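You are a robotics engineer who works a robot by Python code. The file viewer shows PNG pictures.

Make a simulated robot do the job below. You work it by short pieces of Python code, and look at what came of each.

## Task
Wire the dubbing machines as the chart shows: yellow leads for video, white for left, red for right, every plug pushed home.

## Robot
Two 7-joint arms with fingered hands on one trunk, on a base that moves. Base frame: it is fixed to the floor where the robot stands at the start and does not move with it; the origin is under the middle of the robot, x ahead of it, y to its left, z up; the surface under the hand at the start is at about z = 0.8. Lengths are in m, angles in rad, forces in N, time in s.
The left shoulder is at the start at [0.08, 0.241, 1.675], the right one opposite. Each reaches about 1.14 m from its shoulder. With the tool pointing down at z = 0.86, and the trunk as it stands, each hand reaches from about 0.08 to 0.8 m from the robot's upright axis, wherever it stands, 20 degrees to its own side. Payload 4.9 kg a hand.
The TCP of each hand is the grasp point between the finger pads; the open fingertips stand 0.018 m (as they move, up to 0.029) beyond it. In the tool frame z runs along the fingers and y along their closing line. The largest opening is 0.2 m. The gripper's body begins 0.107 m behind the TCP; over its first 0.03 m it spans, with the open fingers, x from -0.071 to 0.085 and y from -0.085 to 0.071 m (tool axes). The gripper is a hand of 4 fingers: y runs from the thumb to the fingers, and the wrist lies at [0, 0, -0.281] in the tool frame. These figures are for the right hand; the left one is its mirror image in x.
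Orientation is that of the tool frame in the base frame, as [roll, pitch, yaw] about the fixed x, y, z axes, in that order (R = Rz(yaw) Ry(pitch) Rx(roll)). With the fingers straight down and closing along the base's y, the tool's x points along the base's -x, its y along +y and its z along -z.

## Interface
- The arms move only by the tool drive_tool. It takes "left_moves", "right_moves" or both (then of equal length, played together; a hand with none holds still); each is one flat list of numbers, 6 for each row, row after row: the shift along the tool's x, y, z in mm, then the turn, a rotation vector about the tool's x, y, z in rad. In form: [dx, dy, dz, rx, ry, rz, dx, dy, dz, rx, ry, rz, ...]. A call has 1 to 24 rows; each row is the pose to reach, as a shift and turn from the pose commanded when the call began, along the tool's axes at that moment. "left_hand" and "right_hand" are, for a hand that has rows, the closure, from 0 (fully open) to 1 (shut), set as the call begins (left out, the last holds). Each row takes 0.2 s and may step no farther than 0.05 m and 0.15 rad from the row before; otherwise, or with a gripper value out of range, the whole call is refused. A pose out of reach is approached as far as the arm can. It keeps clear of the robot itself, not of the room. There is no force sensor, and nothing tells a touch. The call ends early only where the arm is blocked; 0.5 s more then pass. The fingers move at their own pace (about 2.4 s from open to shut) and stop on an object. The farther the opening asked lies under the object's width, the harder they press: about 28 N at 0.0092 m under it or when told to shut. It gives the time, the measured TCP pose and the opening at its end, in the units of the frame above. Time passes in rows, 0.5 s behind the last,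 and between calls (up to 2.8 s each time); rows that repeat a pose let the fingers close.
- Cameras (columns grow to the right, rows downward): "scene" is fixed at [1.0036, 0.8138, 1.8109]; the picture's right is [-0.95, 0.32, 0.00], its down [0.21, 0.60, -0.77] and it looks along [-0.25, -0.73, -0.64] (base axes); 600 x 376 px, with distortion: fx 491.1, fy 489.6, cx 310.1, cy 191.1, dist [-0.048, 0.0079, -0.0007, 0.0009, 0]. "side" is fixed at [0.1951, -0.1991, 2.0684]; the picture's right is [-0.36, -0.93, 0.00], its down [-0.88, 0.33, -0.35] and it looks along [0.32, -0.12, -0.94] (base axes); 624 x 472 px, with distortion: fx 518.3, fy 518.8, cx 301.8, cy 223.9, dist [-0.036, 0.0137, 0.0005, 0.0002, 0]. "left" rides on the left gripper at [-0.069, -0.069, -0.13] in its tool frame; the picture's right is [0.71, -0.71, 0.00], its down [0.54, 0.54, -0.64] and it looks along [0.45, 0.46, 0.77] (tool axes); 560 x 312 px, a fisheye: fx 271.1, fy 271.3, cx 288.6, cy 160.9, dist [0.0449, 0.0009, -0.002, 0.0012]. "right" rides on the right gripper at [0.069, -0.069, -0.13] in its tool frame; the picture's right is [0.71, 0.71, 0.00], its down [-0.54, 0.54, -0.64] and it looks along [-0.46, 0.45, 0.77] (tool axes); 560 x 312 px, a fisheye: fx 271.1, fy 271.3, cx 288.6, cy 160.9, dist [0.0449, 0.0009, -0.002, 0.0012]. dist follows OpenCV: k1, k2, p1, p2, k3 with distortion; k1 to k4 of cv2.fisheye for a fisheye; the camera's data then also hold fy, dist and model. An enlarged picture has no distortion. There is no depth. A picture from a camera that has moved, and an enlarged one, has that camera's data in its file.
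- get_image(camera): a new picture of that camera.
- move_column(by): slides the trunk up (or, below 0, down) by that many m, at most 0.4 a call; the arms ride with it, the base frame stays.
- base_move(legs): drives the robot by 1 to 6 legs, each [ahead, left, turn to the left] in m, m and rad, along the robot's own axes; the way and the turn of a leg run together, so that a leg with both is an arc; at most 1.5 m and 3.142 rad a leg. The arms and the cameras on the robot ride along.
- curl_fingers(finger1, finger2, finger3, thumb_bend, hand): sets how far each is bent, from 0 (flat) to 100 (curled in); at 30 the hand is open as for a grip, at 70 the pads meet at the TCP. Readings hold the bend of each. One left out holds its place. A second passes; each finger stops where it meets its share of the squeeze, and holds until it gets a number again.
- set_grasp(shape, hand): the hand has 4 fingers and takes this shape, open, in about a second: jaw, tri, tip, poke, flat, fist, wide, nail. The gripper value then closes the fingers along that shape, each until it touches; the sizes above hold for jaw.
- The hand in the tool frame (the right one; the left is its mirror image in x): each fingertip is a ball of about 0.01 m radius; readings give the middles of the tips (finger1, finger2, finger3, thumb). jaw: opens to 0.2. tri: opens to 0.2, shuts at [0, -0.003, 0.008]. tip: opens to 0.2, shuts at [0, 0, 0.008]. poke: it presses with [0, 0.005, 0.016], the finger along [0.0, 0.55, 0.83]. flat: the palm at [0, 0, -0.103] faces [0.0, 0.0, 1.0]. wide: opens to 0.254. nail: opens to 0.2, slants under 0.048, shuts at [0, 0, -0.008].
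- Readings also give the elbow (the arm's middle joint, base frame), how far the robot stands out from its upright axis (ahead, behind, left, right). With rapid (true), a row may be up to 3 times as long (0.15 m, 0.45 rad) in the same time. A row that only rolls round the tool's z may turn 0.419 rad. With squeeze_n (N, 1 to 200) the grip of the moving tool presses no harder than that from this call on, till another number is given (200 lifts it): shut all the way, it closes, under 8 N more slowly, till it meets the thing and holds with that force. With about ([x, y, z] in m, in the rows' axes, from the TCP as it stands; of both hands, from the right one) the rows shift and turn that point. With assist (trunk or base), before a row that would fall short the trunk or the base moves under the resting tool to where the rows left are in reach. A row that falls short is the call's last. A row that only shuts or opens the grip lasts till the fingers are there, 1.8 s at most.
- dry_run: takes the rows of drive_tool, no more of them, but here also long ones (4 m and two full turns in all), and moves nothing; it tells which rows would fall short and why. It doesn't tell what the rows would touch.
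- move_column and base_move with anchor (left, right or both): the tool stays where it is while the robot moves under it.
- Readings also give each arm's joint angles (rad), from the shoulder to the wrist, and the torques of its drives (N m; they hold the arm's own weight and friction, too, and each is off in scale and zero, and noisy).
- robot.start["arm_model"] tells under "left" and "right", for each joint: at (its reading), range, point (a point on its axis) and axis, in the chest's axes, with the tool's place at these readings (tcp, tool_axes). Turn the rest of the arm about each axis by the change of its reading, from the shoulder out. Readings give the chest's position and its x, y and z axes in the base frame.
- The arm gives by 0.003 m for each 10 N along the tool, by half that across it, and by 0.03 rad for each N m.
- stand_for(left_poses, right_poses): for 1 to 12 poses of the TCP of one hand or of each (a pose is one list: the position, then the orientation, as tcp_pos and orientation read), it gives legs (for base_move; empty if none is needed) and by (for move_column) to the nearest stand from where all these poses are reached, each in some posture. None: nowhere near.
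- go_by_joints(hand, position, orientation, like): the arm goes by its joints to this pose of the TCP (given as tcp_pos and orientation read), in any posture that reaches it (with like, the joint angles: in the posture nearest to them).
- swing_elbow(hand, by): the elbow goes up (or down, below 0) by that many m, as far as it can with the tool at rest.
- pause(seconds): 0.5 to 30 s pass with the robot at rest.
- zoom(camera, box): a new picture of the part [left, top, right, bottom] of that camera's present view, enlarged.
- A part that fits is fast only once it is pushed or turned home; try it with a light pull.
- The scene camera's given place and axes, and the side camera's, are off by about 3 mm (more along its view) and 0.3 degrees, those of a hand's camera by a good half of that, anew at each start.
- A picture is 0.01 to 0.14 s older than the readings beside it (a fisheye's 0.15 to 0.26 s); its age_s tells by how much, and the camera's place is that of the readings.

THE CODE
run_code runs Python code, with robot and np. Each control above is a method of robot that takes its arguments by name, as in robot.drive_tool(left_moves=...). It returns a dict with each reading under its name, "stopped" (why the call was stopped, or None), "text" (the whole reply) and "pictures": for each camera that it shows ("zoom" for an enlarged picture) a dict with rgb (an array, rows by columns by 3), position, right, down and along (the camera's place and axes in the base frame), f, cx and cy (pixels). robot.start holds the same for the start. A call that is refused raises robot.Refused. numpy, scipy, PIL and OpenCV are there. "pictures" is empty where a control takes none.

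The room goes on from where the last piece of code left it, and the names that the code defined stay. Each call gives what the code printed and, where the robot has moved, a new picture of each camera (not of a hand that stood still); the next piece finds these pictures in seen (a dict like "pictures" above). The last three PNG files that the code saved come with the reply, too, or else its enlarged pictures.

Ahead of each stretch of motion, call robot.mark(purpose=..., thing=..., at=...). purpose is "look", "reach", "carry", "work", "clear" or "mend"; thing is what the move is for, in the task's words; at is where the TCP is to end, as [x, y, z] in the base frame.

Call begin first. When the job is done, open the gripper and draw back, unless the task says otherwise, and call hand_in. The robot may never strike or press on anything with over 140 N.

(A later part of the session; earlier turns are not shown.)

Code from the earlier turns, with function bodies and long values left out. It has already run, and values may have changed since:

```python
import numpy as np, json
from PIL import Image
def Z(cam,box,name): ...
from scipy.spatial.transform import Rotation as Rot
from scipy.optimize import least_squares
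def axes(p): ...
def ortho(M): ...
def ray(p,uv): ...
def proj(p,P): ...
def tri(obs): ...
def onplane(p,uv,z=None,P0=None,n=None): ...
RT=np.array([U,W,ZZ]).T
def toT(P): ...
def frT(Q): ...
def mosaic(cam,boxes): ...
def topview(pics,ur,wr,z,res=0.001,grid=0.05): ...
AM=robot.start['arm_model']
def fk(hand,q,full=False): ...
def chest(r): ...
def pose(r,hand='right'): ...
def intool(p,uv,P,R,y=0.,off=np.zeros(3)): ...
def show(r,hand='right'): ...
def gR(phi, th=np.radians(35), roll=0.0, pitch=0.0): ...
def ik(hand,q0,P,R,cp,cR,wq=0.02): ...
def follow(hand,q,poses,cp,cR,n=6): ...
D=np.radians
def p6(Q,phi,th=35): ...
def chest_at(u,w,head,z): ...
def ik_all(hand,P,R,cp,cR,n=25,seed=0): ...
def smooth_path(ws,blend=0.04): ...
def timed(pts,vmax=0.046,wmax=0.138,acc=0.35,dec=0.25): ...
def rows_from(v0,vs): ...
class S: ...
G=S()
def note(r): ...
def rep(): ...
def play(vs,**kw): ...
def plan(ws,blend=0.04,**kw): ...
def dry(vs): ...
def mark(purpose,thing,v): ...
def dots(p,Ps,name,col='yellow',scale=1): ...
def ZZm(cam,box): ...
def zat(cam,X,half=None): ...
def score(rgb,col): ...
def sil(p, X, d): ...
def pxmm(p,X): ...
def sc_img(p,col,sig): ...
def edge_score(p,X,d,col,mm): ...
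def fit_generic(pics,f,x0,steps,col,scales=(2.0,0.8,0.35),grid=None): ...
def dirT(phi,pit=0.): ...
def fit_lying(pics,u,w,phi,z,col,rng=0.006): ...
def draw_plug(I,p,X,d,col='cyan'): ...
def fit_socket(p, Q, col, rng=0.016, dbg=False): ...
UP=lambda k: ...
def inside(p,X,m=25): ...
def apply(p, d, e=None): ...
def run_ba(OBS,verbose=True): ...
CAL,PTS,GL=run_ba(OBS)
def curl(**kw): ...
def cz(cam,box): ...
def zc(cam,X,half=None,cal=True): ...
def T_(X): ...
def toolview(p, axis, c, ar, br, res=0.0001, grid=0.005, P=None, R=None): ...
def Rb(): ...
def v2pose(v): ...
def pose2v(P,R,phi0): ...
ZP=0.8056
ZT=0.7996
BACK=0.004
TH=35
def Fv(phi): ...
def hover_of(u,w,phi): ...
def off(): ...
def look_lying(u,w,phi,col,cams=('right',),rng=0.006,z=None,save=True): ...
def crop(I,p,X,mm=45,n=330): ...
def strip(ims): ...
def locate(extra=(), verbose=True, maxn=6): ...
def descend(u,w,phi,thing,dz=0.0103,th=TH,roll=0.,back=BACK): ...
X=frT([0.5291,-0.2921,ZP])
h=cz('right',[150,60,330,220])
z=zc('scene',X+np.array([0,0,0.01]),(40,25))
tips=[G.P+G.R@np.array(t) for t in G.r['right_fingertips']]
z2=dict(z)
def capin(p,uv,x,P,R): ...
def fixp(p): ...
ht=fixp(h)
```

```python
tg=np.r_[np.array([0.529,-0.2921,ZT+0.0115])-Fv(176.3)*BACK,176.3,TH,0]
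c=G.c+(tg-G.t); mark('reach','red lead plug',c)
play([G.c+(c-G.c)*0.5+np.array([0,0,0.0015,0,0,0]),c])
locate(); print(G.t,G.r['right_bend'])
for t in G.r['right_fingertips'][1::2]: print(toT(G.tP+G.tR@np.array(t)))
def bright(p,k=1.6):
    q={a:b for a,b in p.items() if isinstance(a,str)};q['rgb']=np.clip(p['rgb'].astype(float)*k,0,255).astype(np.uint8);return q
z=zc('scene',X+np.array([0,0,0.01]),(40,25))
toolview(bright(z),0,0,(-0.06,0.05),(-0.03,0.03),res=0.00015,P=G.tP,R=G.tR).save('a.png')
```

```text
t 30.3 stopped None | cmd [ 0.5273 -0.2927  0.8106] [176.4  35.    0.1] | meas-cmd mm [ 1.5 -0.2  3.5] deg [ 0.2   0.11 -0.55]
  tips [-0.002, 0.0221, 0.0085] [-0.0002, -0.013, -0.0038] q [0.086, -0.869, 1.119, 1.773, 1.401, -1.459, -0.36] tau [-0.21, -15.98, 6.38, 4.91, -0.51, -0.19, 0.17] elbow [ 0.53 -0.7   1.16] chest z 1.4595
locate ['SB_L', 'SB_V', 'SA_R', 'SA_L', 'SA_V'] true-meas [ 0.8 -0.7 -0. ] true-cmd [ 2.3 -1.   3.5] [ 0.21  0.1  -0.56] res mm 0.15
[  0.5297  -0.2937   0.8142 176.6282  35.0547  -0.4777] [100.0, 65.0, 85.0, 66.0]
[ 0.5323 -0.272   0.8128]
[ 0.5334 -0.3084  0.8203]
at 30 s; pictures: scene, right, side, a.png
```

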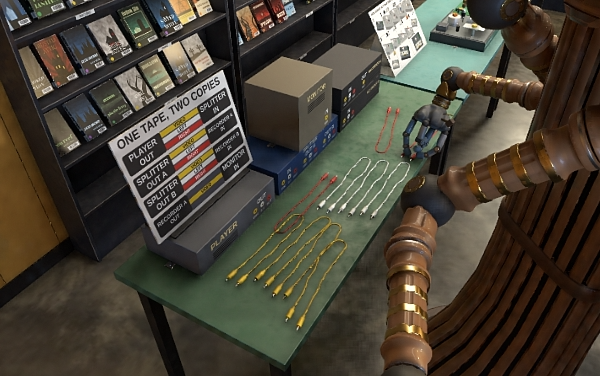

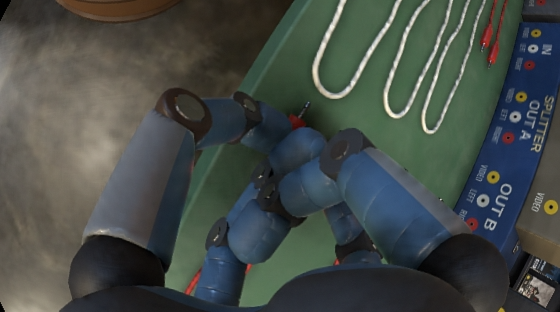

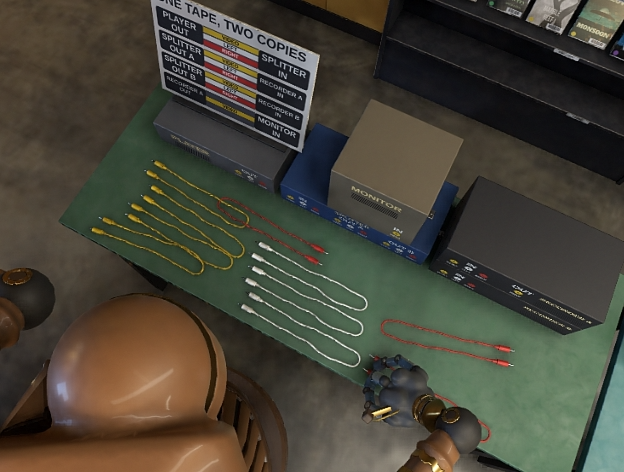

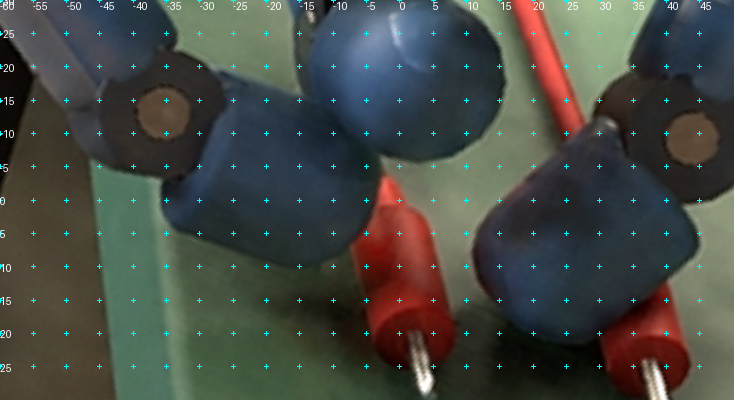

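```python
c=G.c+np.array([0.002,0,0.009,0,0,0]); mark('mend','red lead plug',c)
play([(G.c+c)/2,c])
print(G.r['right_bend'],G.r['right_fingertips'])
r=curl(finger2=63,thumb_bend=60)
locate(); print(G.t)
z=zc('scene',X+np.array([0,0,0.01]),(40,25))
toolview(bright(z),0,0,(-0.06,0.05),(-0.03,0.03),res=0.00015,P=G.tP,R=G.tR).save('a.png')
```

```text
t 31.2 stopped None | cmd [ 0.5293 -0.2927  0.8196] [176.4  35.    0.1] | meas-cmd mm [ 0.5 -0.2 -0.9] deg [0.25 0.05 0.01]
  tips [-0.0003, 0.0189, 0.0076] [0.0002, -0.0145, 0.0003] q [0.082, -0.874, 1.124, 1.785, 1.401, -1.47, -0.344] tau [-0.23, -18.23, 10.72, 7.58, 1.27, -0.24, 0.11] elbow [ 0.53 -0.7   1.16] chest z 1.4593
[100.0, 66.0, 85.0, 69.0] [[-0.0254, -0.0001, -0.0583], [-0.0003, 0.0189, 0.0076], [0.0149, -0.0007, -0.021], [0.0002, -0.0145, 0.0003]]
t 32.4 bend [100.0, 63.0, 85.0, 61.0] tips [[-0.0254, -0.0001, -0.0583], [0.0002, 0.0268, 0.0077], [0.0149, -0.0007, -0.021], [-0.0004, -0.0243, -0.0045]] None
locate ['SB_L', 'SB_V', 'SA_R', 'SA_L', 'SA_V'] true-meas [ 1.7 -0.6 -1. ] true-cmd [ 3.1 -0.5 -2.4] [0.21 0.06 0.04] res mm 0.09
[  0.5325  -0.2932   0.8173 176.6301  35.0134   0.1215]
at 32 s; pictures: scene, right, side, a.png
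```

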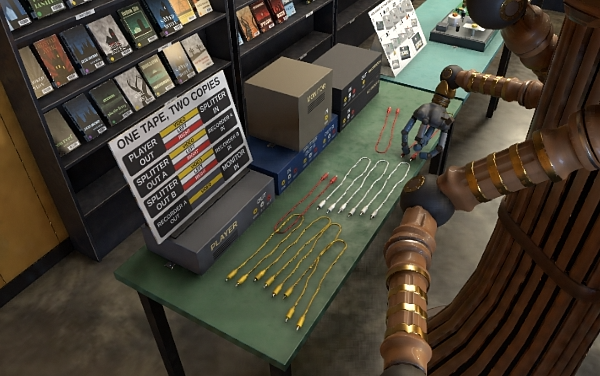

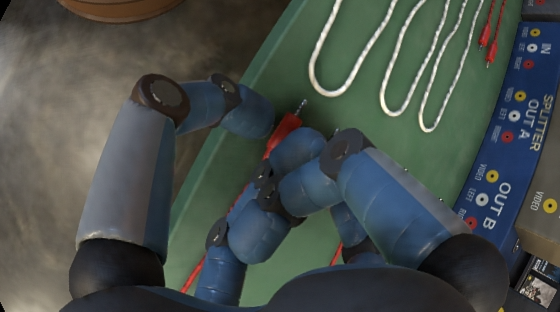

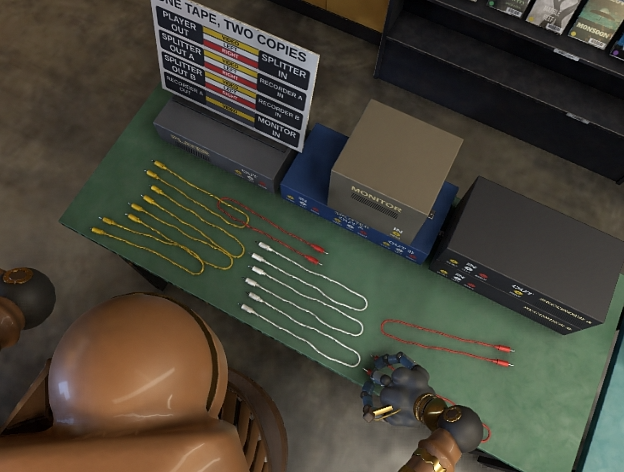

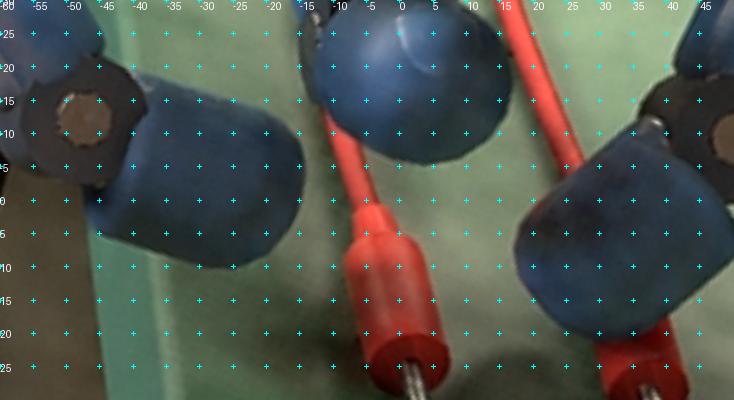

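```python
for i in range(3):
    r=robot.pause(seconds=0.7); note(r); print(r['clock'],r['right_bend'],r['right_fingertips'])
Image.new('RGB',(8,8)).save('a.png')
```

```text
33.1 [100.0, 63.0, 85.0, 61.0] [[-0.0254, -0.0001, -0.0583], [0.0002, 0.0268, 0.0077], [0.0149, -0.0007, -0.021], [-0.0003, -0.0236, -0.0062]]
33.8 [100.0, 63.0, 85.0, 60.0] [[-0.0254, -0.0001, -0.0583], [0.0002, 0.0268, 0.0077], [0.0149, -0.0007, -0.021], [0.0002, -0.0252, -0.0012]]
34.5 [100.0, 63.0, 85.0, 62.0] [[-0.0254, -0.0001, -0.0583], [0.0002, 0.0268, 0.0077], [0.0149, -0.0007, -0.021], [-0.0005, -0.0273, 0.0008]]
at 35 s; pictures: scene, right, side, a.png
```

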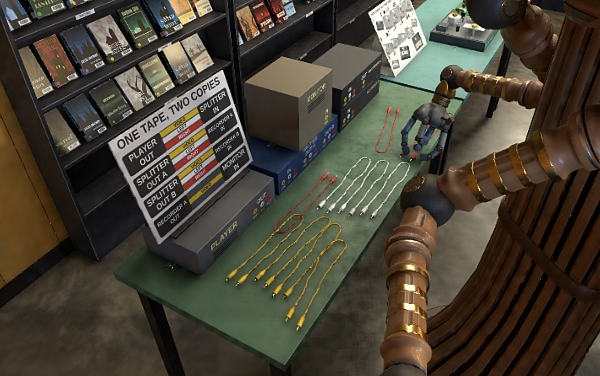

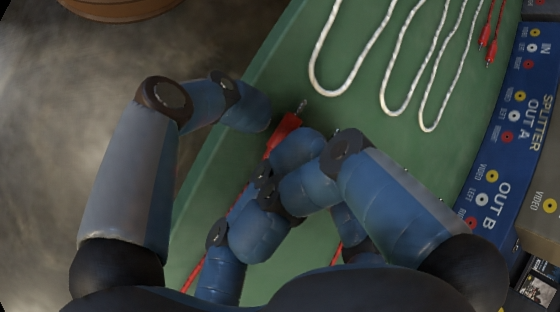

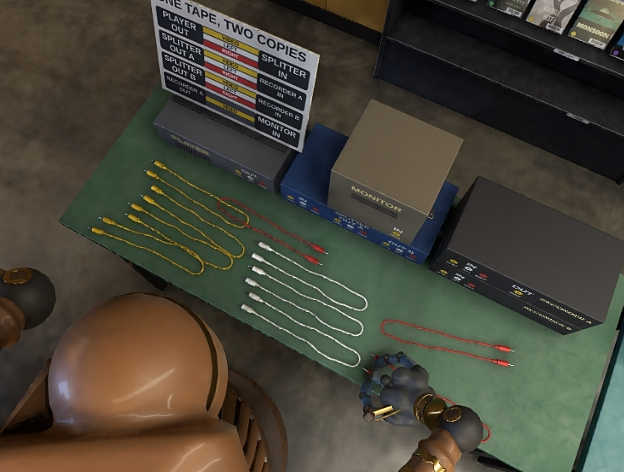

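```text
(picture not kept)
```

```python
c=G.c+np.array([0.004,0,0.014,0,0,0]); mark('mend','red lead plug',c)
play([(G.c+c)/2,c])
r=curl(thumb_bend=45)
r=robot.pause(seconds=0.7); note(r); print(r['clock'],r['right_bend'],r['right_fingertips'])
Image.new('RGB',(8,8)).save('a.png')
```

```text
t 35.5 stopped None | cmd [ 0.5333 -0.2927  0.8336] [176.4  35.    0.1] | meas-cmd mm [ 1.9 -0.1 -1.9] deg [0.25 0.05 0.01]
  tips [0.0002, 0.0268, 0.0077] [0.0004, -0.0227, -0.0066] q [0.079, -0.887, 1.143, 1.805, 1.415, -1.487, -0.33] tau [0.26, -18.06, 10.93, 7.59, 1.3, -0.24, 0.07] elbow [ 0.53 -0.71  1.16] chest z 1.4594
t 36.8 bend [100.0, 63.0, 85.0, 41.0] tips [[-0.0254, -0.0001, -0.0583], [0.0002, 0.0268, 0.0077], [0.0149, -0.0007, -0.021], [0.0, -0.057, -0.0022]] None
37.5 [100.0, 63.0, 85.0, 44.0] [[-0.0254, -0.0001, -0.0583], [0.0002, 0.0268, 0.0077], [0.0149, -0.0007, -0.021], [0.0003, -0.0604, 0.0019]]
at 37 s; pictures: scene, right, side, a.png
```

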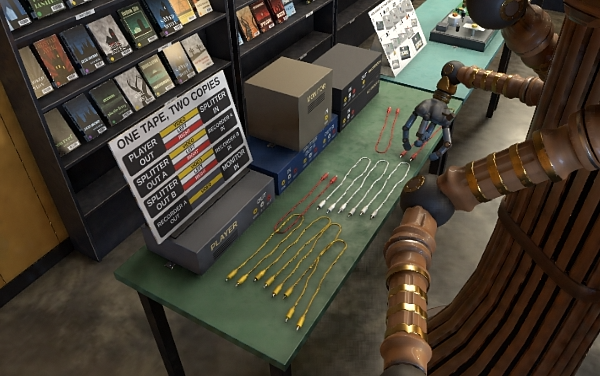

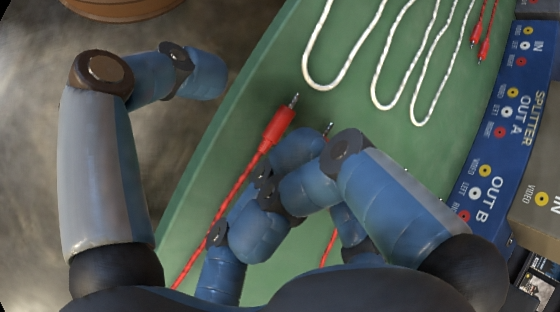

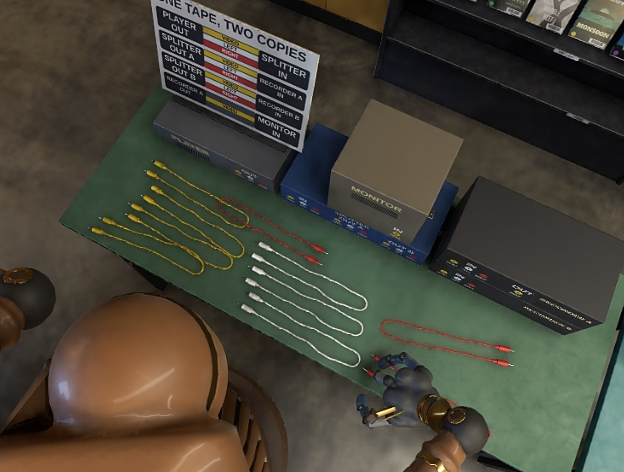

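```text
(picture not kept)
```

```python
r=curl(finger3=81,thumb_bend=56)
for i in range(2):
    r=robot.pause(seconds=0.7); note(r); print(r['clock'],r['right_bend'],r['right_fingertips'])
Image.new('RGB',(8,8)).save('a.png')
```

```text
t 38.5 bend [100.0, 63.0, 81.0, 56.0] tips [[-0.0249, 0.0002, -0.0566], [0.0002, 0.0268, 0.0077], [0.0118, -0.0009, -0.0111], [0.0003, -0.04, 0.0061]] None
39.2 [100.0, 63.0, 81.0, 56.0] [[-0.0249, 0.0002, -0.0566], [0.0002, 0.0268, 0.0077], [0.0118, -0.0009, -0.0111], [0.0003, -0.04, 0.0061]]
39.9 [100.0, 63.0, 81.0, 56.0] [[-0.0249, 0.0002, -0.0566], [0.0002, 0.0268, 0.0077], [0.0118, -0.0009, -0.0111], [0.0003, -0.04, 0.0061]]
at 40 s; pictures: scene, right, side, a.png
```

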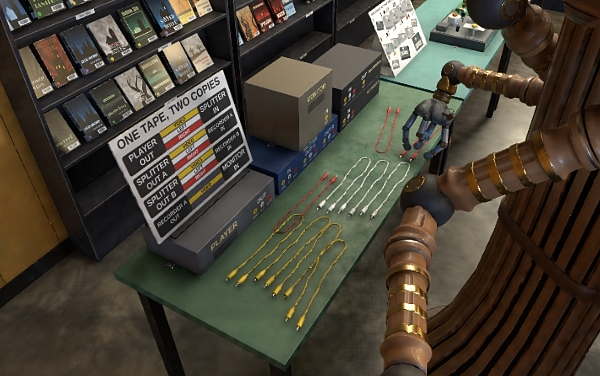

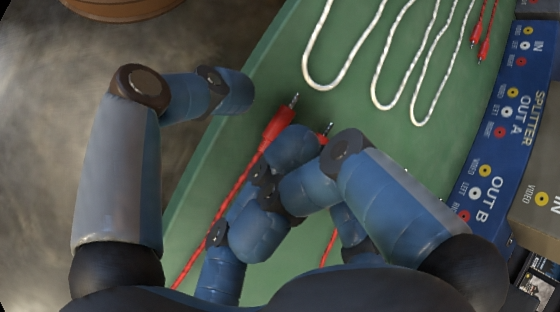

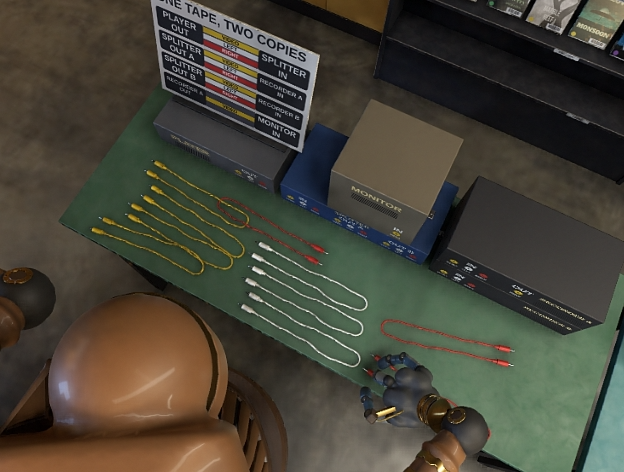

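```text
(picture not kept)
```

```python
locate(); print(G.t)
p=fixp(cz('right',[250,70,360,180])); z=zc('scene',X+np.array([0,0,0.01]),(40,25))
ims=[]
for q_ in (p,z):
    I=Image.fromarray(bright(q_,1.3)['rgb'])
    for k,(u,w,ph) in {'n':(0.5291,-0.2921,176.6),'f':(0.5309,-0.258,176.5)}.items():
        x,q=fit_lying([q_],u,w,ph,ZP,'r');print(k,x,q); draw_plug(I,q_,frT([x[0],x[1],ZP]),dirT(x[2]))
    ims.append(I)
strip(ims).save('a.png')
```

```text
locate ['M_V', 'SB_L', 'SB_V', 'SA_R', 'SA_L', 'SA_V'] true-meas [1.4 0.  0.7] true-cmd [ 3.1  0.  -1.3] [ 0.21  0.04 -0.02] res mm 0.1
[  0.5365  -0.2927   0.8323 176.6285  34.9911   0.0579]
n [  0.5289  -0.2915 176.697 ] 0.5976486206054688
f [  0.5312  -0.254  175.5335] 0.24708600342273712
n [  0.5292  -0.2918 177.161 ] 0.4584936797618866
f [  0.5316  -0.2541 175.0014] 0.5222363471984863
at 40 s; pictures: a.png
```

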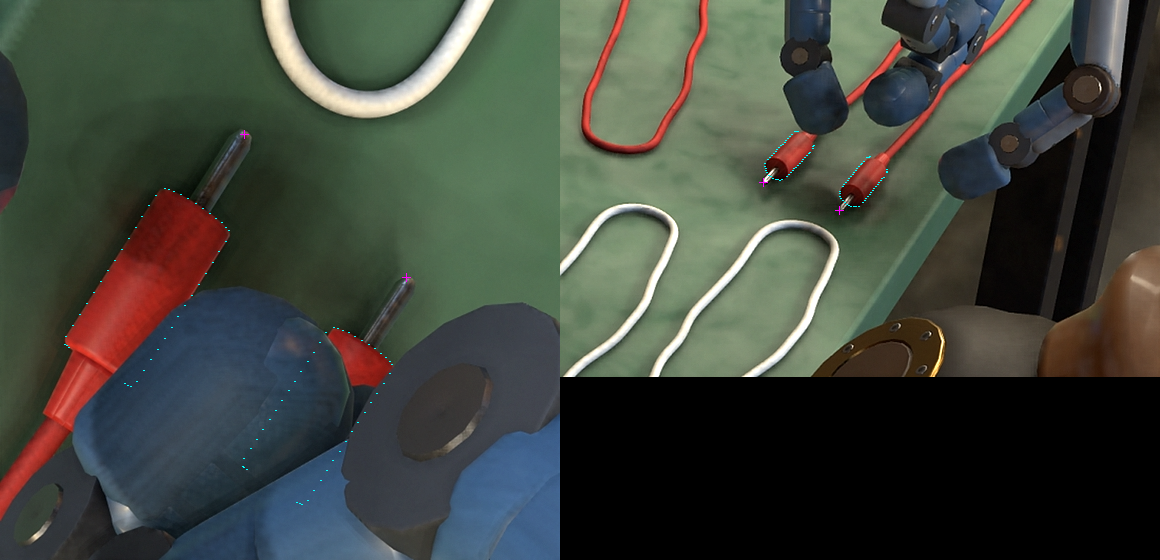

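```python
r=curl(finger3=83.5,finger2=66,thumb_bend=63.5)
r=robot.pause(seconds=0.5); note(r); print(r['clock'],r['right_bend'],r['right_fingertips'])
Image.new('RGB',(8,8)).save('a.png')
```

```text
t 40.8 bend [100.0, 66.0, 82.0, 63.0] tips [[-0.0248, 0.0001, -0.0581], [0.0005, 0.0201, 0.0074], [0.0133, 0.0003, -0.015], [0.0009, -0.024, 0.004]] None
41.3 [100.0, 66.0, 82.0, 63.0] [[-0.0248, 0.0001, -0.0581], [0.0005, 0.0201, 0.0074], [0.0133, 0.0003, -0.015], [0.0004, -0.0229, 0.0051]]
at 41 s; pictures: scene, right, side, a.png
```

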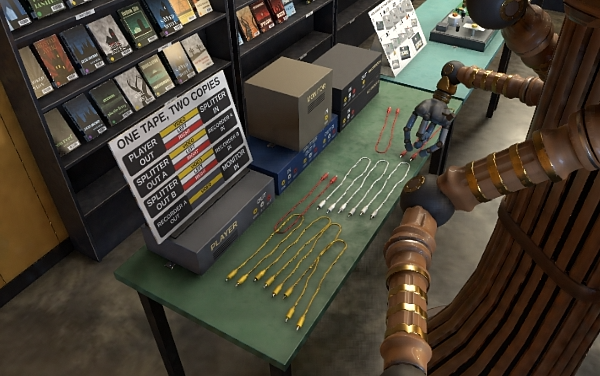

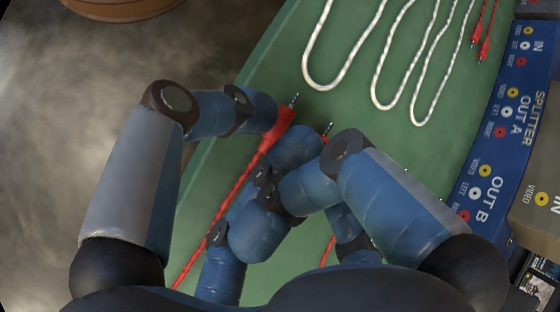

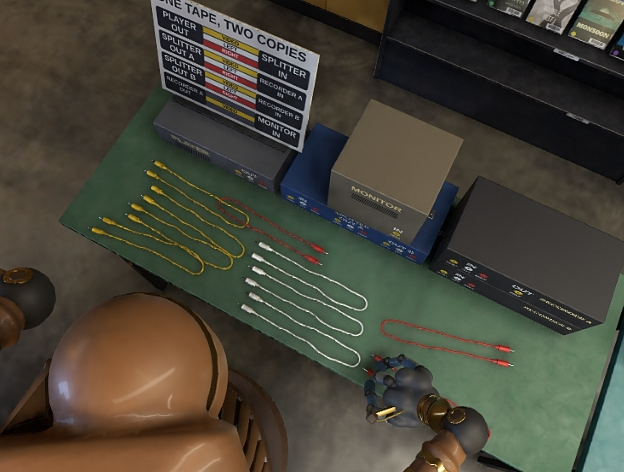

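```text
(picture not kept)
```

```python
tg=np.r_[np.array([0.529,-0.2917,ZT+0.0132])-Fv(176.7)*BACK,176.7,TH,0]
c=tg-np.array([0.0031,0,-0.0008,0.2,0,0]); mark('reach','red lead plug',c)
play(plan([c],vmax=0.012,dec=0.2))
locate(); print(G.t,G.r['right_bend'])
for t in G.r['right_fingertips'][1::2]: print(toT(G.tP+G.tR@np.array(t)))
z=zc('scene',X+np.array([0,0,0.01]),(40,25))
toolview(bright(z),0,0,(-0.06,0.05),(-0.03,0.03),res=0.00015,P=G.tP,R=G.tR).save('a.png')
```

```text
t 43.0 stopped None | cmd [ 0.5299 -0.2919  0.8136] [176.5  35.    0. ] | meas-cmd mm [ 2.2 -0.9 -1. ] deg [0.17 0.01 0.09]
  tips [0.0005, 0.0201, 0.0074] [0.0004, -0.0212, 0.0015] q [0.077, -0.867, 1.124, 1.768, 1.4, -1.466, -0.353] tau [0.65, -17.51, 10.23, 7.89, 1.1, -0.12, 0.07] elbow [ 0.53 -0.7   1.16] chest z 1.4594
locate ['SB_R', 'SB_L', 'SB_V', 'SA_R', 'SA_L', 'SA_V'] true-meas [1.2 0.7 0.7] true-cmd [ 3.4 -0.2 -0.3] [ 0.15 -0.08  0.05] res mm 0.14
[  0.5333  -0.2921   0.8133 176.647   34.922    0.0525] [100.0, 66.0, 82.0, 64.0]
[ 0.5342 -0.2725  0.8138]
[ 0.5325 -0.3141  0.8148]
at 43 s; pictures: scene, right, side, a.png
```

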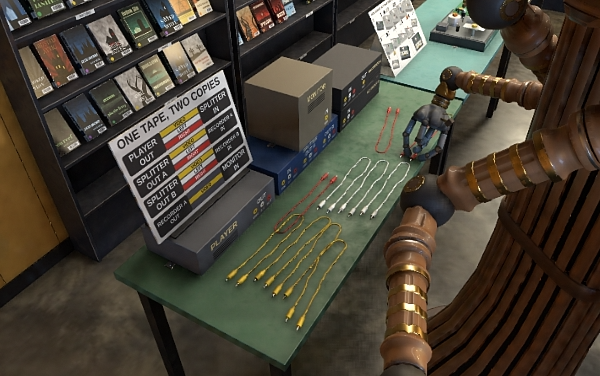

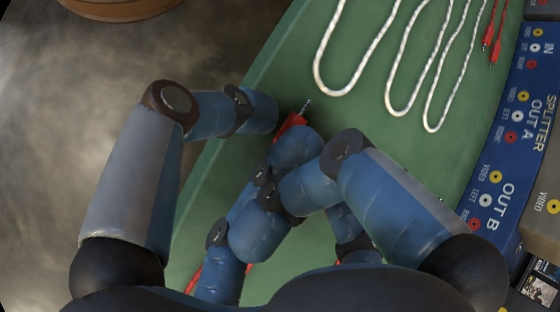

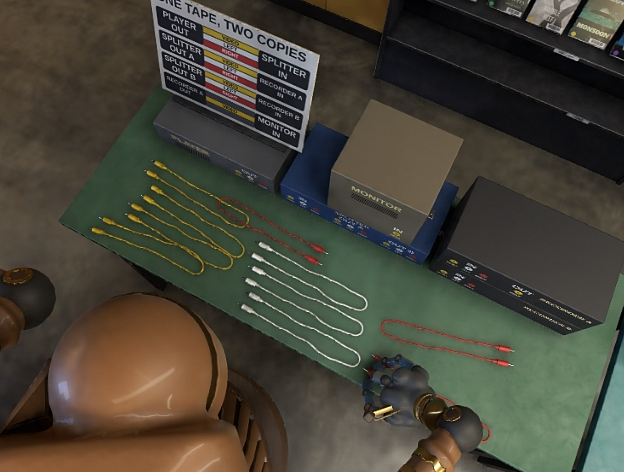

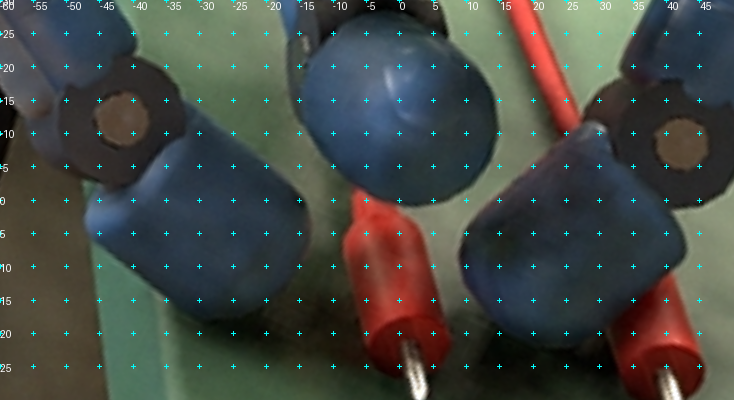

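```python
c=G.c+np.array([0,0.0005,-0.0015,0,0,0]); play([c])
r=curl(finger2=73,thumb_bend=72)
print(r['right_joint torques'])
z=zc('scene',X+np.array([0,0,0.01]),(40,25))
toolview(bright(z),0,0,(-0.06,0.05),(-0.03,0.03),res=0.00015,P=G.tP,R=G.tR).save('a.png')
Image.fromarray(cz('right',[255,80,335,160])['rgb']).save('b.png')
```

```text
t 43.7 stopped None | cmd [ 0.5299 -0.2914  0.8121] [176.5  35.    0. ] | meas-cmd mm [ 2.4 -1.   0.4] deg [ 0.19  0.12 -0.05]
  tips [0.001, 0.0195, 0.0073] [-0.0004, -0.0183, -0.0027] q [0.077, -0.866, 1.126, 1.765, 1.4, -1.464, -0.358] tau [0.54, -17.7, 9.49, 7.09, 0.7, -0.22, 0.12] elbow [ 0.53 -0.7   1.16] chest z 1.4594
t 45.0 bend [100.0, 64.0, 83.0, 77.0] tips [[-0.0248, 0.0001, -0.0581], [0.0029, 0.0224, 0.0112], [0.0147, 0.0041, -0.017], [-0.0001, 0.0024, -0.0012]] None
[-0.56, -16.39, 8.98, 6.1, 0.3, 0.34, 0.1]
at 45 s; pictures: scene, right, side, a.png, b.png
```

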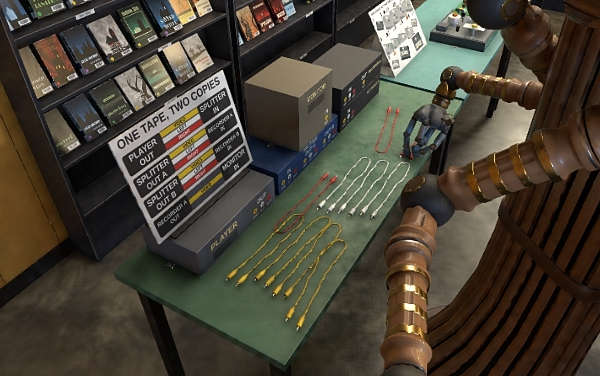

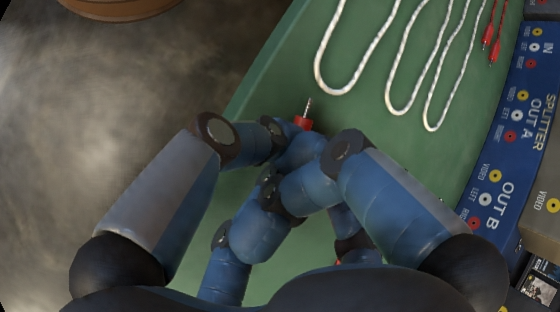

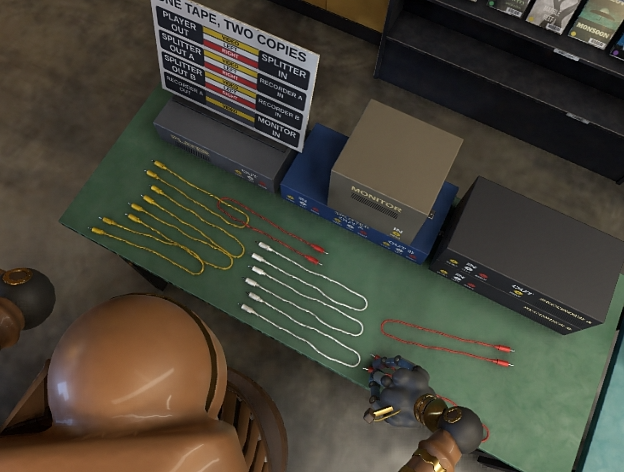

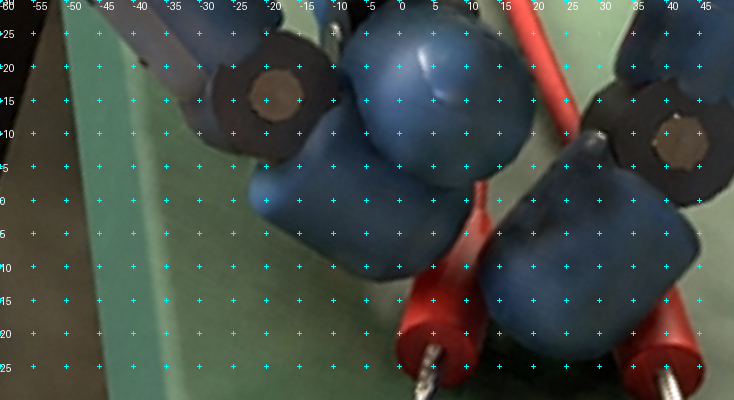

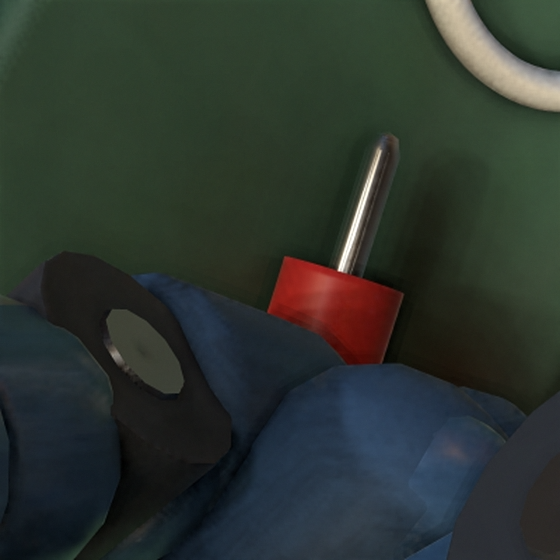

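```python
mark('mend','red lead plug',G.c+np.array([0.01,0,0.03,0,0,0]))
c=G.c+np.array([0,0,0.003,0,0,0]); play([c])
r=curl(finger2=64,thumb_bend=58)
c=G.c+np.array([0.01,0,0.03,0,0,0]); play(plan([c],vmax=0.02))
print(G.r['right_bend'],G.r['right_fingertips'])
Image.new('RGB',(8,8)).save('a.png')
```

```text
t 45.7 stopped None | cmd [ 0.5299 -0.2914  0.8151] [176.5  35.    0. ] | meas-cmd mm [ 2.2  0.8 -0.3] deg [ 0.19 -0.05 -0.05]
  tips [0.0006, 0.0137, 0.0085] [0.0004, -0.0084, 0.0013] q [0.079, -0.867, 1.124, 1.772, 1.4, -1.468, -0.353] tau [0.18, -18.1, 10.34, 7.24, 0.8, -0.16, 0.14] elbow [ 0.53 -0.7   1.16] chest z 1.4591
t 47.0 bend [100.0, 64.0, 82.0, 38.0] tips [[-0.0248, 0.0001, -0.0581], [-0.0001, 0.0265, 0.0081], [0.0141, -0.0003, -0.0164], [0.0005, -0.0424, 0.0042]] None
t 48.4 stopped None | cmd [ 0.5399 -0.2914  0.8451] [176.5  35.    0. ] | meas-cmd mm [ 0.8 -1.4  1. ] deg [0.14 0.01 0.04]
  tips [-0.0002, 0.0251, 0.0078] [0.0, -0.0377, 0.0048] q [0.072, -0.895, 1.168, 1.813, 1.431, -1.504, -0.323] tau [0.07, -18.77, 11.06, 7.68, 1.3, -0.21, 0.12] elbow [ 0.54 -0.71  1.17] chest z 1.4592
[100.0, 64.0, 82.0, 57.0] [[-0.0248, 0.0001, -0.0581], [-0.0002, 0.0251, 0.0078], [0.0141, -0.0003, -0.0164], [0.0, -0.0377, 0.0048]]
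at 48 s; pictures: scene, right, side, a.png
```

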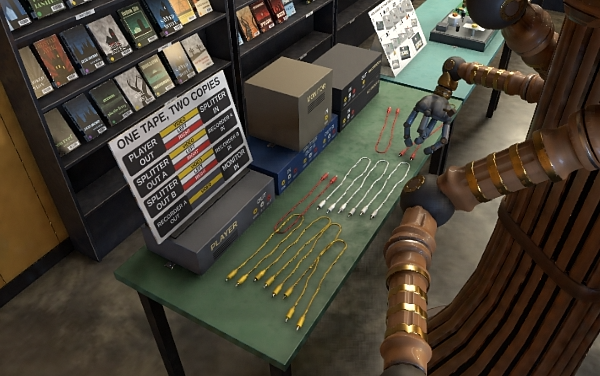

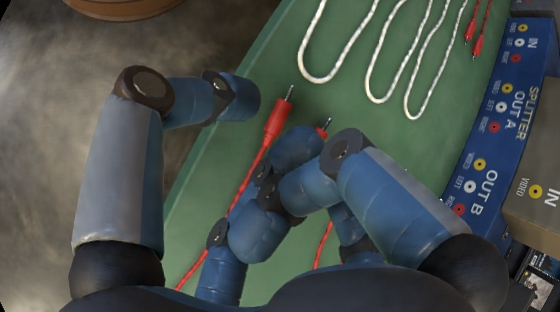

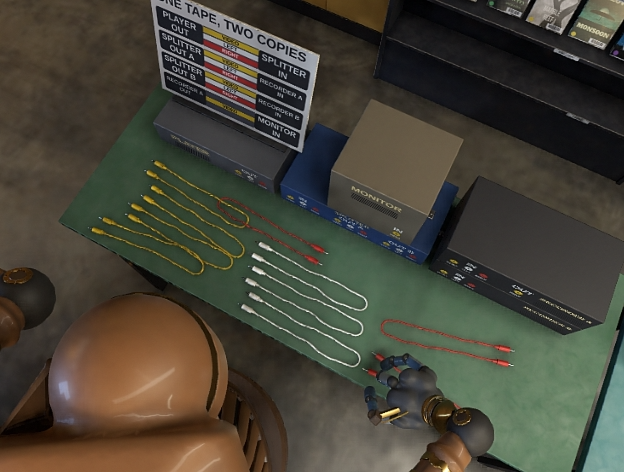

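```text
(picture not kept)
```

```python
Pc,Rc=v2pose(G.c)
RB1=np.array([[0,-1,0],[1,0,0],[0,0,1.]])
G.cp=np.array([0,0,0.008])
def Rb(): return RB1.T
def pose2v(P,R,phi0,th0=30):
    Rp=R@Rb()
    s=least_squares(lambda a: Rot.from_matrix(gR(D(a[0]),D(a[1]),D(a[2]))@Rp.T).as_rotvec(),[phi0,th0,0]); return np.r_[toT(P+R@G.cp),s.x]
G.c=pose2v(Pc,Rc,265,0); note(G.r); rep()
hv=np.array([0.529+0.04,-0.29,0.89,185,35,0])
for ws in ([hv],[hv,[0.4956,-0.035,0.843,90,35,0]],[hv,[0.288,-0.035,0.843,90,35,0]],[hv,[0.735,-0.035,0.933,90,35,0]],[hv,[0.22,-0.035,0.843,90,35,0]]):
    o=robot.dry_run(right_moves=rows_from(G.c,plan(ws)[::-2][::-1][-24:])); print(ws[-1],o['text'].split('\n')[0:3])
Image.new('RGB',(8,8)).save('a.png')
```

```text
t 48.4 stopped None | cmd [ 0.5384 -0.2916  0.843 ] [266.5  -6.5 -35. ] | meas-cmd mm [ 0.8 -1.4  1. ] deg [ 0.11  0.05 -0.01]
  tips [-0.0002, 0.0251, 0.0078] [0.0, -0.0377, 0.0048] q [0.072, -0.895, 1.168, 1.813, 1.431, -1.504, -0.323] tau [0.07, -18.77, 11.06, 7.68, 1.3, -0.21, 0.12] elbow [ 0.54 -0.71  1.17] chest z 1.4592
[  0.569  -0.29    0.89  185.     35.      0.   ] ['every row is in reach', 'right fingertips at the last pose, as now bent (base frame): [[0.144, -0.424, 0.943], [0.175, -0.428, 0.874], [0.189, -0.433, 0.908], [0.209, -0.392, 0.913]]']
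[0.4956, -0.035, 0.843, 90, 35, 0] ['every row is in reach', 'right fingertips at the last pose, as now bent (base frame): [[0.406, -0.512, 0.896], [0.399, -0.542, 0.828], [0.393, -0.556, 0.862], [0.431, -0.579, 0.867]]']
[0.288, -0.035, 0.843, 90, 35, 0] ["right hand would fall short: row 13, 14 (row 13: the arm would meet the robot's body; short by 0.042 m and 0.192 rad; another posture of the arm reaches the last pose; with assist the robot looks for a place from which the rows are in reach)", 'right fingertips at the last pose, as now bent (base frame): [[0.562, -0.375, 0.897], [0.555, -0.405, 0.828], [0.549, -0.419, 0.862], [0.588, -0.442, 0.867]]']
[0.735, -0.035, 0.933, 90, 35, 0] ['every row is in reach', 'right fingertips at the last pose, as now bent (base frame): [[0.226, -0.67, 0.986], [0.218, -0.699, 0.918], [0.212, -0.714, 0.952], [0.251, -0.737, 0.956]]']
[0.22, -0.035, 0.843, 90, 35, 0] ["right hand would fall short: row 12, 13, 14 (row 12: the arm would meet the robot's body; short by 0.017 m and 0.07 rad; another posture of the arm reaches the last pose; with assist the robot looks for a place from which the rows are in reach)", 'right fingertips at the last pose, as now bent (base frame): [[0.613, -0.33, 0.897], [0.606, -0.36, 0.828], [0.6, -0.374, 0.862], [0.639, -0.398, 0.867]]']
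at 48 s; pictures: scene, side, a.png
```

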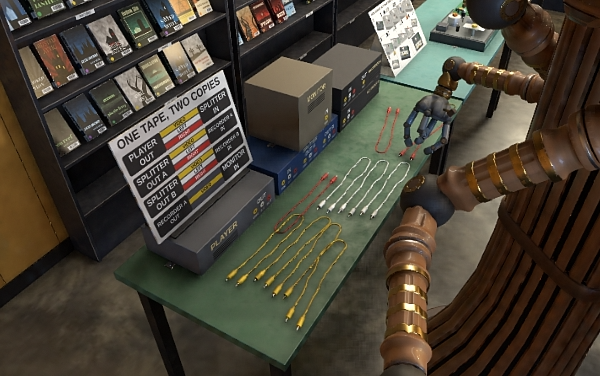

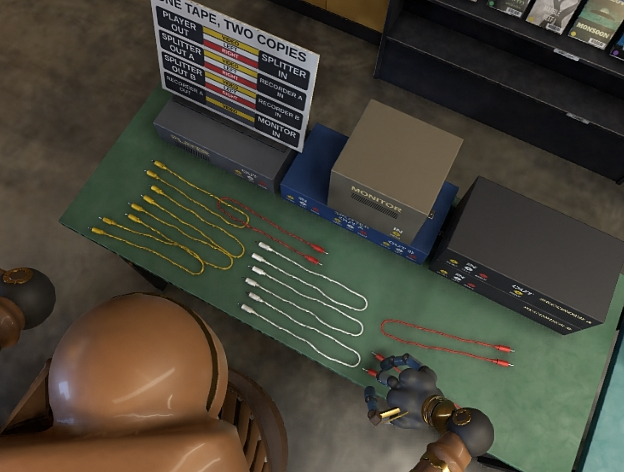

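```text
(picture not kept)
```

```python
def family(v,cp_,cR_,n=None):
    P,R=v2pose(np.array(v,float)); Pl=cR_.T@(P-cp_);Rl=cR_.T@R
    _,_,pts,_=fk('right',AM['right']['at'],True)
    Sh=pts[1];Wr=Pl-Rl[:,2]*0.2807; ax=(Wr-Sh)/np.linalg.norm(Wr-Sh); dn=np.array([0,0,-1.]);dn-=ax*(ax@dn);dn/=np.linalg.norm(dn);rt=np.cross(ax,-dn)
    out=[];lo,hi=np.array(AM['right']['range']).T;lo=lo.copy();hi=hi.copy();lo[6]=-9;hi[6]=9
    for sw in (-40,-20,0,20,40):
        e=dn*np.cos(D(sw))+rt*np.sin(D(sw)); nrm=np.cross(ax,e)
        def f(q):
            p,r_,pt,_=fk('right',q,True); return np.r_[(p-Pl)*10,Rot.from_matrix(r_@Rl.T).as_rotvec()*3,(pt[3]-Sh)@nrm*5,min((pt[3]-Sh)@e,0)*5]
        best=None
        for q0 in ([0.3,0.2,1.0,1.7,0.3,-1.4,2.3],[1.2,0.3,0.3,1.7,0,-1.4,2.3],[-0.4,0.5,1.6,1.7,0,-1.4,1.5]):
            s=least_squares(f,q0,bounds=(lo,hi),max_nfev=40)
            if s.cost<1e-5 and s.x[5]<0: best=s.x;break
        if best is None: out.append('%d:--'%sw);continue
        el=fk('right',best,True)[2][3]; out.append('%d: q7 %.2f r%.2f'%(sw,best[6],np.hypot(*el[:2])))
    return out
for (u,hd) in [(0.17,138.8),(0.0,138.8),(0.0,115),(-0.25,138.8)]:
    cp_,cR_=chest_at(u,-0.726,hd,1.46);print('stand',u,hd)
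    for k in ('P_V','SI_R','SA_V','SB_R','RO_V'):
        if u>-0.1 and k=='P_V' or u<-0.1 and k in('RO_V','SB_R'): continue
        print('  ',k,family([PTS[k][0],-0.015,PTS[k][2]+0.007,90,35,0],cp_,cR_))
Image.new('RGB',(8,8)).save('a.png')
```

```text
stand 0.17 138.8
   SI_R ['-40: q7 2.62 r0.21', '-20: q7 2.96 r0.14', '0: q7 3.29 r0.18', '20: q7 3.63 r0.29', '40: q7 3.96 r0.40']
   SA_V ['-40: q7 2.41 r0.25', '-20: q7 2.75 r0.16', '0: q7 3.09 r0.17', '20: q7 3.42 r0.26', '40: q7 3.76 r0.38']
   SB_R ['-40: q7 1.94 r0.38', '-20: q7 2.23 r0.29', '0: q7 2.53 r0.23', '20: q7 2.82 r0.25', '40: q7 3.11 r0.32']
   RO_V ['-40: q7 1.76 r0.52', '-20: q7 2.03 r0.45', '0: q7 2.28 r0.40', '20: q7 2.50 r0.39', '40: q7 2.70 r0.41']
stand 0.0 138.8
   SI_R ['-40: q7 2.13 r0.32', '-20: q7 2.44 r0.22', '0: q7 2.76 r0.18', '20: q7 3.08 r0.23', '40: q7 3.41 r0.34']
   SA_V ['-40: q7 2.00 r0.36', '-20: q7 2.30 r0.27', '0: q7 2.61 r0.21', '20: q7 2.91 r0.24', '40: q7 3.22 r0.32']
   SB_R ['-40: q7 1.75 r0.47', '-20: q7 2.01 r0.39', '0: q7 2.27 r0.34', '20: q7 2.50 r0.33', '40: q7 2.72 r0.37']
   RO_V ['-40: q7 1.69 r0.58', '-20: q7 1.89 r0.54', '0:--', '20:--', '40: q7 2.35 r0.51']
stand 0.0 115
   SI_R ['-40: q7 2.39 r0.22', '-20: q7 2.71 r0.18', '0: q7 3.03 r0.23', '20: q7 3.35 r0.33', '40: q7 3.68 r0.44']
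   SA_V ['-40: q7 2.24 r0.26', '-20: q7 2.56 r0.21', '0: q7 2.87 r0.23', '20: q7 3.18 r0.32', '40: q7 3.50 r0.43']
   SB_R ['-40: q7 1.91 r0.40', '-20: q7 2.19 r0.34', '0: q7 2.46 r0.33', '20: q7 2.71 r0.36', '40: q7 2.97 r0.43']
   RO_V ['-40: q7 1.79 r0.56', '-20: q7 2.01 r0.53', '0: q7 2.22 r0.51', '20: q7 2.41 r0.51', '40:--']
stand -0.25 138.8
   P_V ['-40: q7 2.08 r0.34', '-20: q7 2.39 r0.24', '0: q7 2.70 r0.19', '20: q7 3.02 r0.23', '40: q7 3.34 r0.33']
   SI_R ['-40: q7 1.76 r0.46', '-20: q7 2.04 r0.38', '0: q7 2.29 r0.32', '20: q7 2.54 r0.32', '40: q7 2.77 r0.36']
   SA_V ['-40: q7 1.72 r0.49', '-20: q7 1.97 r0.42', '0: q7 2.21 r0.37', '20: q7 2.44 r0.35', '40: q7 2.64 r0.39']
at 48 s; pictures: a.png
```

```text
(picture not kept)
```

```python
def family(v,cp_,cR_,sws=(-40,-20,0,20,40),q7=2.3):
    P,R=v2pose(np.array(v,float)); Pl=cR_.T@(P-cp_);Rl=cR_.T@R
    _,_,pts,_=fk('right',AM['right']['at'],True)
    Sh=pts[1];Wr=Pl-Rl[:,2]*0.2807; ax=(Wr-Sh)/np.linalg.norm(Wr-Sh); dn=np.array([0,0,-1.]);dn-=ax*(ax@dn);dn/=np.linalg.norm(dn);rt=np.cross(ax,-dn)
    out=[];lo,hi=np.array(AM['right']['range']).T;lo=lo.copy();hi=hi.copy();lo[6]=-9;hi[6]=9
    for sw in sws:
        e=dn*np.cos(D(sw))+rt*np.sin(D(sw)); nrm=np.cross(ax,e)
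        def f(q):
            p,r_,pt,_=fk('right',q,True); return np.r_[(p-Pl)*10,Rot.from_matrix(r_@Rl.T).as_rotvec()*3,(pt[3]-Sh)@nrm*5,min((pt[3]-Sh)@e,0)*5]
        best=None
        for q0 in ([0.3,0.2,1.0,1.7,0.3,-1.4,q7],[1.2,0.3,0.3,1.7,0,-1.4,q7],[-0.4,0.5,1.6,1.7,0,-1.4,q7],[0.5,1.0,1.8,1.3,-0.8,-1.4,q7],[0,-0.9,1.2,1.7,1.2,-1.2,q7]):
            s=least_squares(f,q0,bounds=(lo,hi),max_nfev=40)
            if s.cost<1e-5 and s.x[5]<0: best=s.x;break
        if best is None: out.append('%d:--'%sw);continue
        el=fk('right',best,True)[2][3]; out.append('%d: q7 %.2f r%.2f q6 %.1f'%(sw,best[6],np.hypot(*el[:2]),best[5]))
    return out
for (u,w,hd,zc_) in [(0.05,-0.83,138.8,1.46),(0.05,-0.726,138.8,1.46),(-0.3,-0.8,138.8,1.46),(-0.3,-0.7,138.8,1.46)]:
    cp_,cR_=chest_at(u,w,hd,zc_);print('stand',u,w,hd)
    if u>0:
        print('  R2',family([0.787,-0.127,0.813,13,35,0],cp_,cR_,(-90,-70,-50,-30,0),3.0))
        print('  SA_V',family([0.288,-0.015,0.843,90,35,0],cp_,cR_))
        print('  RO_V',family([0.735,-0.015,0.933,90,35,0],cp_,cR_))
    else:
        print('  R1',family([0.274,-0.11,0.813,-1.5,35,0],cp_,cR_,(-90,-70,-50,-30,0),3.0))
        print('  P_V',family([0,-0.015,0.843,90,35,0],cp_,cR_))
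Image.new('RGB',(8,8)).save('a.png')
```

```text
stand 0.05 -0.83 138.8
  R2 ['-90: q7 2.83 r0.64 q6 -0.5', '-70: q7 3.03 r0.60 q6 -0.7', '-50: q7 3.22 r0.56 q6 -0.8', '-30: q7 3.42 r0.52 q6 -1.0', '0: q7 3.73 r0.47 q6 -1.1']
  SA_V ['-40: q7 2.22 r0.38 q6 -1.3', '-20: q7 2.52 r0.31 q6 -1.3', '0: q7 2.82 r0.28 q6 -1.3', '20: q7 3.12 r0.32 q6 -1.2', '40: q7 3.42 r0.40 q6 -1.1']
  RO_V ['-40: q7 1.83 r0.59 q6 -1.5', '-20: q7 2.02 r0.56 q6 -1.5', '0: q7 2.20 r0.54 q6 -1.4', '20:--', '40: q7 2.49 r0.54 q6 -1.1']
stand 0.05 -0.726 138.8
  R2 ['-90: q7 2.39 r0.64 q6 -0.6', '-70: q7 2.68 r0.59 q6 -0.8', '-50: q7 2.94 r0.53 q6 -0.9', '-30: q7 3.19 r0.47 q6 -1.0', '0: q7 3.57 r0.40 q6 -1.1']
  SA_V ['-40: q7 2.10 r0.33 q6 -1.4', '-20: q7 2.41 r0.23 q6 -1.3', '0: q7 2.73 r0.19 q6 -1.3', '20: q7 3.04 r0.23 q6 -1.2', '40: q7 3.37 r0.33 q6 -1.1']
  RO_V ['-40: q7 1.71 r0.57 q6 -1.7', '-20: q7 1.93 r0.52 q6 -1.6', '0:--', '20: q7 2.32 r0.47 q6 -1.4', '40: q7 2.46 r0.48 q6 -1.2']
stand -0.3 -0.8 138.8
  R1 ['-90: q7 3.38 r0.62 q6 -0.5', '-70: q7 3.54 r0.57 q6 -0.8', '-50: q7 3.70 r0.50 q6 -1.0', '-30: q7 3.87 r0.44 q6 -1.2', '0: q7 4.17 r0.39 q6 -1.4']
  P_V ['-40: q7 2.08 r0.39 q6 -1.4', '-20: q7 2.38 r0.32 q6 -1.3', '0: q7 2.67 r0.28 q6 -1.3', '20: q7 2.96 r0.31 q6 -1.2', '40: q7 3.25 r0.38 q6 -1.1']
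stand -0.3 -0.7 138.8
  R1 ['-90: q7 2.92 r0.62 q6 -0.5', '-70: q7 3.22 r0.55 q6 -0.8', '-50: q7 3.46 r0.48 q6 -1.0', '-30: q7 3.69 r0.40 q6 -1.1', '0: q7 4.05 r0.31 q6 -1.4']
  P_V ['-40: q7 1.93 r0.36 q6 -1.5', '-20: q7 2.24 r0.26 q6 -1.4', '0: q7 2.54 r0.19 q6 -1.3', '20: q7 2.84 r0.22 q6 -1.2', '40: q7 3.15 r0.30 q6 -1.1']
at 48 s; pictures: a.png
```

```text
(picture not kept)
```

```python
L=look_lying(0.529,-0.289,188,'r',('side','scene'),rng=0.008,save=False)
x=L['side'][0]
hv=np.r_[np.array([x[0],x[1],0.885])-Fv(x[2])*0.045,x[2],35,0]
mark('reach','red lead plug',hv)
play(plan([G.c+np.array([0.01,0,0.035,-10,5,4]),hv],blend=0.1))
r=curl(finger1=57,finger3=57,finger2=55)
d=RT@np.array([-0.12,-0.01,0])
r=robot.base_move(legs=[[float(d[0]),float(d[1]),0.0]],anchor='right'); note(r); rep(); print(r['right_bend'],r['right_fingertips'],r['robot x, y, heading'])
Image.new('RGB',(8,8)).save('a.png')
```

```text
side [  0.5301  -0.289  185.8143] 0.49
scene [  0.5303  -0.2887 186.0331] 0.53
t 51.7 stopped None | cmd [ 0.5749 -0.2845  0.885 ] [185.8  35.    0. ] | meas-cmd mm [ 1.9  0.1 -2.1] deg [ 0.24 -0.07  0.06]
  tips [-0.0002, 0.0251, 0.0078] [-0.0001, -0.0378, 0.0063] q [-0.133, -0.892, 1.36, 1.733, 1.424, -1.763, 1.175] tau [0.52, -20.39, 11.68, 7.49, 1.23, -0.32, 0.05] elbow [ 0.58 -0.65  1.17] chest z 1.4597
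t 53.0 bend [82.0, 55.0, 70.0, 57.0] tips [[-0.0033, -0.0002, -0.0199], [0.0007, 0.0457, 0.0077], [-0.0166, -0.0001, 0.002], [-0.0002, -0.0417, 0.0083]] None
t 56.0 stopped None | cmd [ 0.5749 -0.2845  0.885 ] [185.8  35.    0. ] | meas-cmd mm [ 5.  -1.3 -2. ] deg [ 0.01 -0.02 -0.11]
  tips [0.0003, 0.0471, 0.008] [-0.0002, -0.0417, 0.0083] q [-0.332, -0.977, 1.513, 1.372, 1.489, -1.773, 0.951] tau [0.84, -27.65, 12.12, 5.97, 1.02, -0.58, 0.11] elbow [ 0.51 -0.6   1.21] chest z 1.4596
[56.0, 55.0, 56.0, 57.0] [[0.0451, -0.0003, 0.0083], [0.0003, 0.0471, 0.008], [-0.0442, -0.0002, 0.0083], [-0.0002, -0.0417, 0.0083]] [0.2852, 0.2612, -0.004]
at 56 s; pictures: scene, right, left, side, a.png
```

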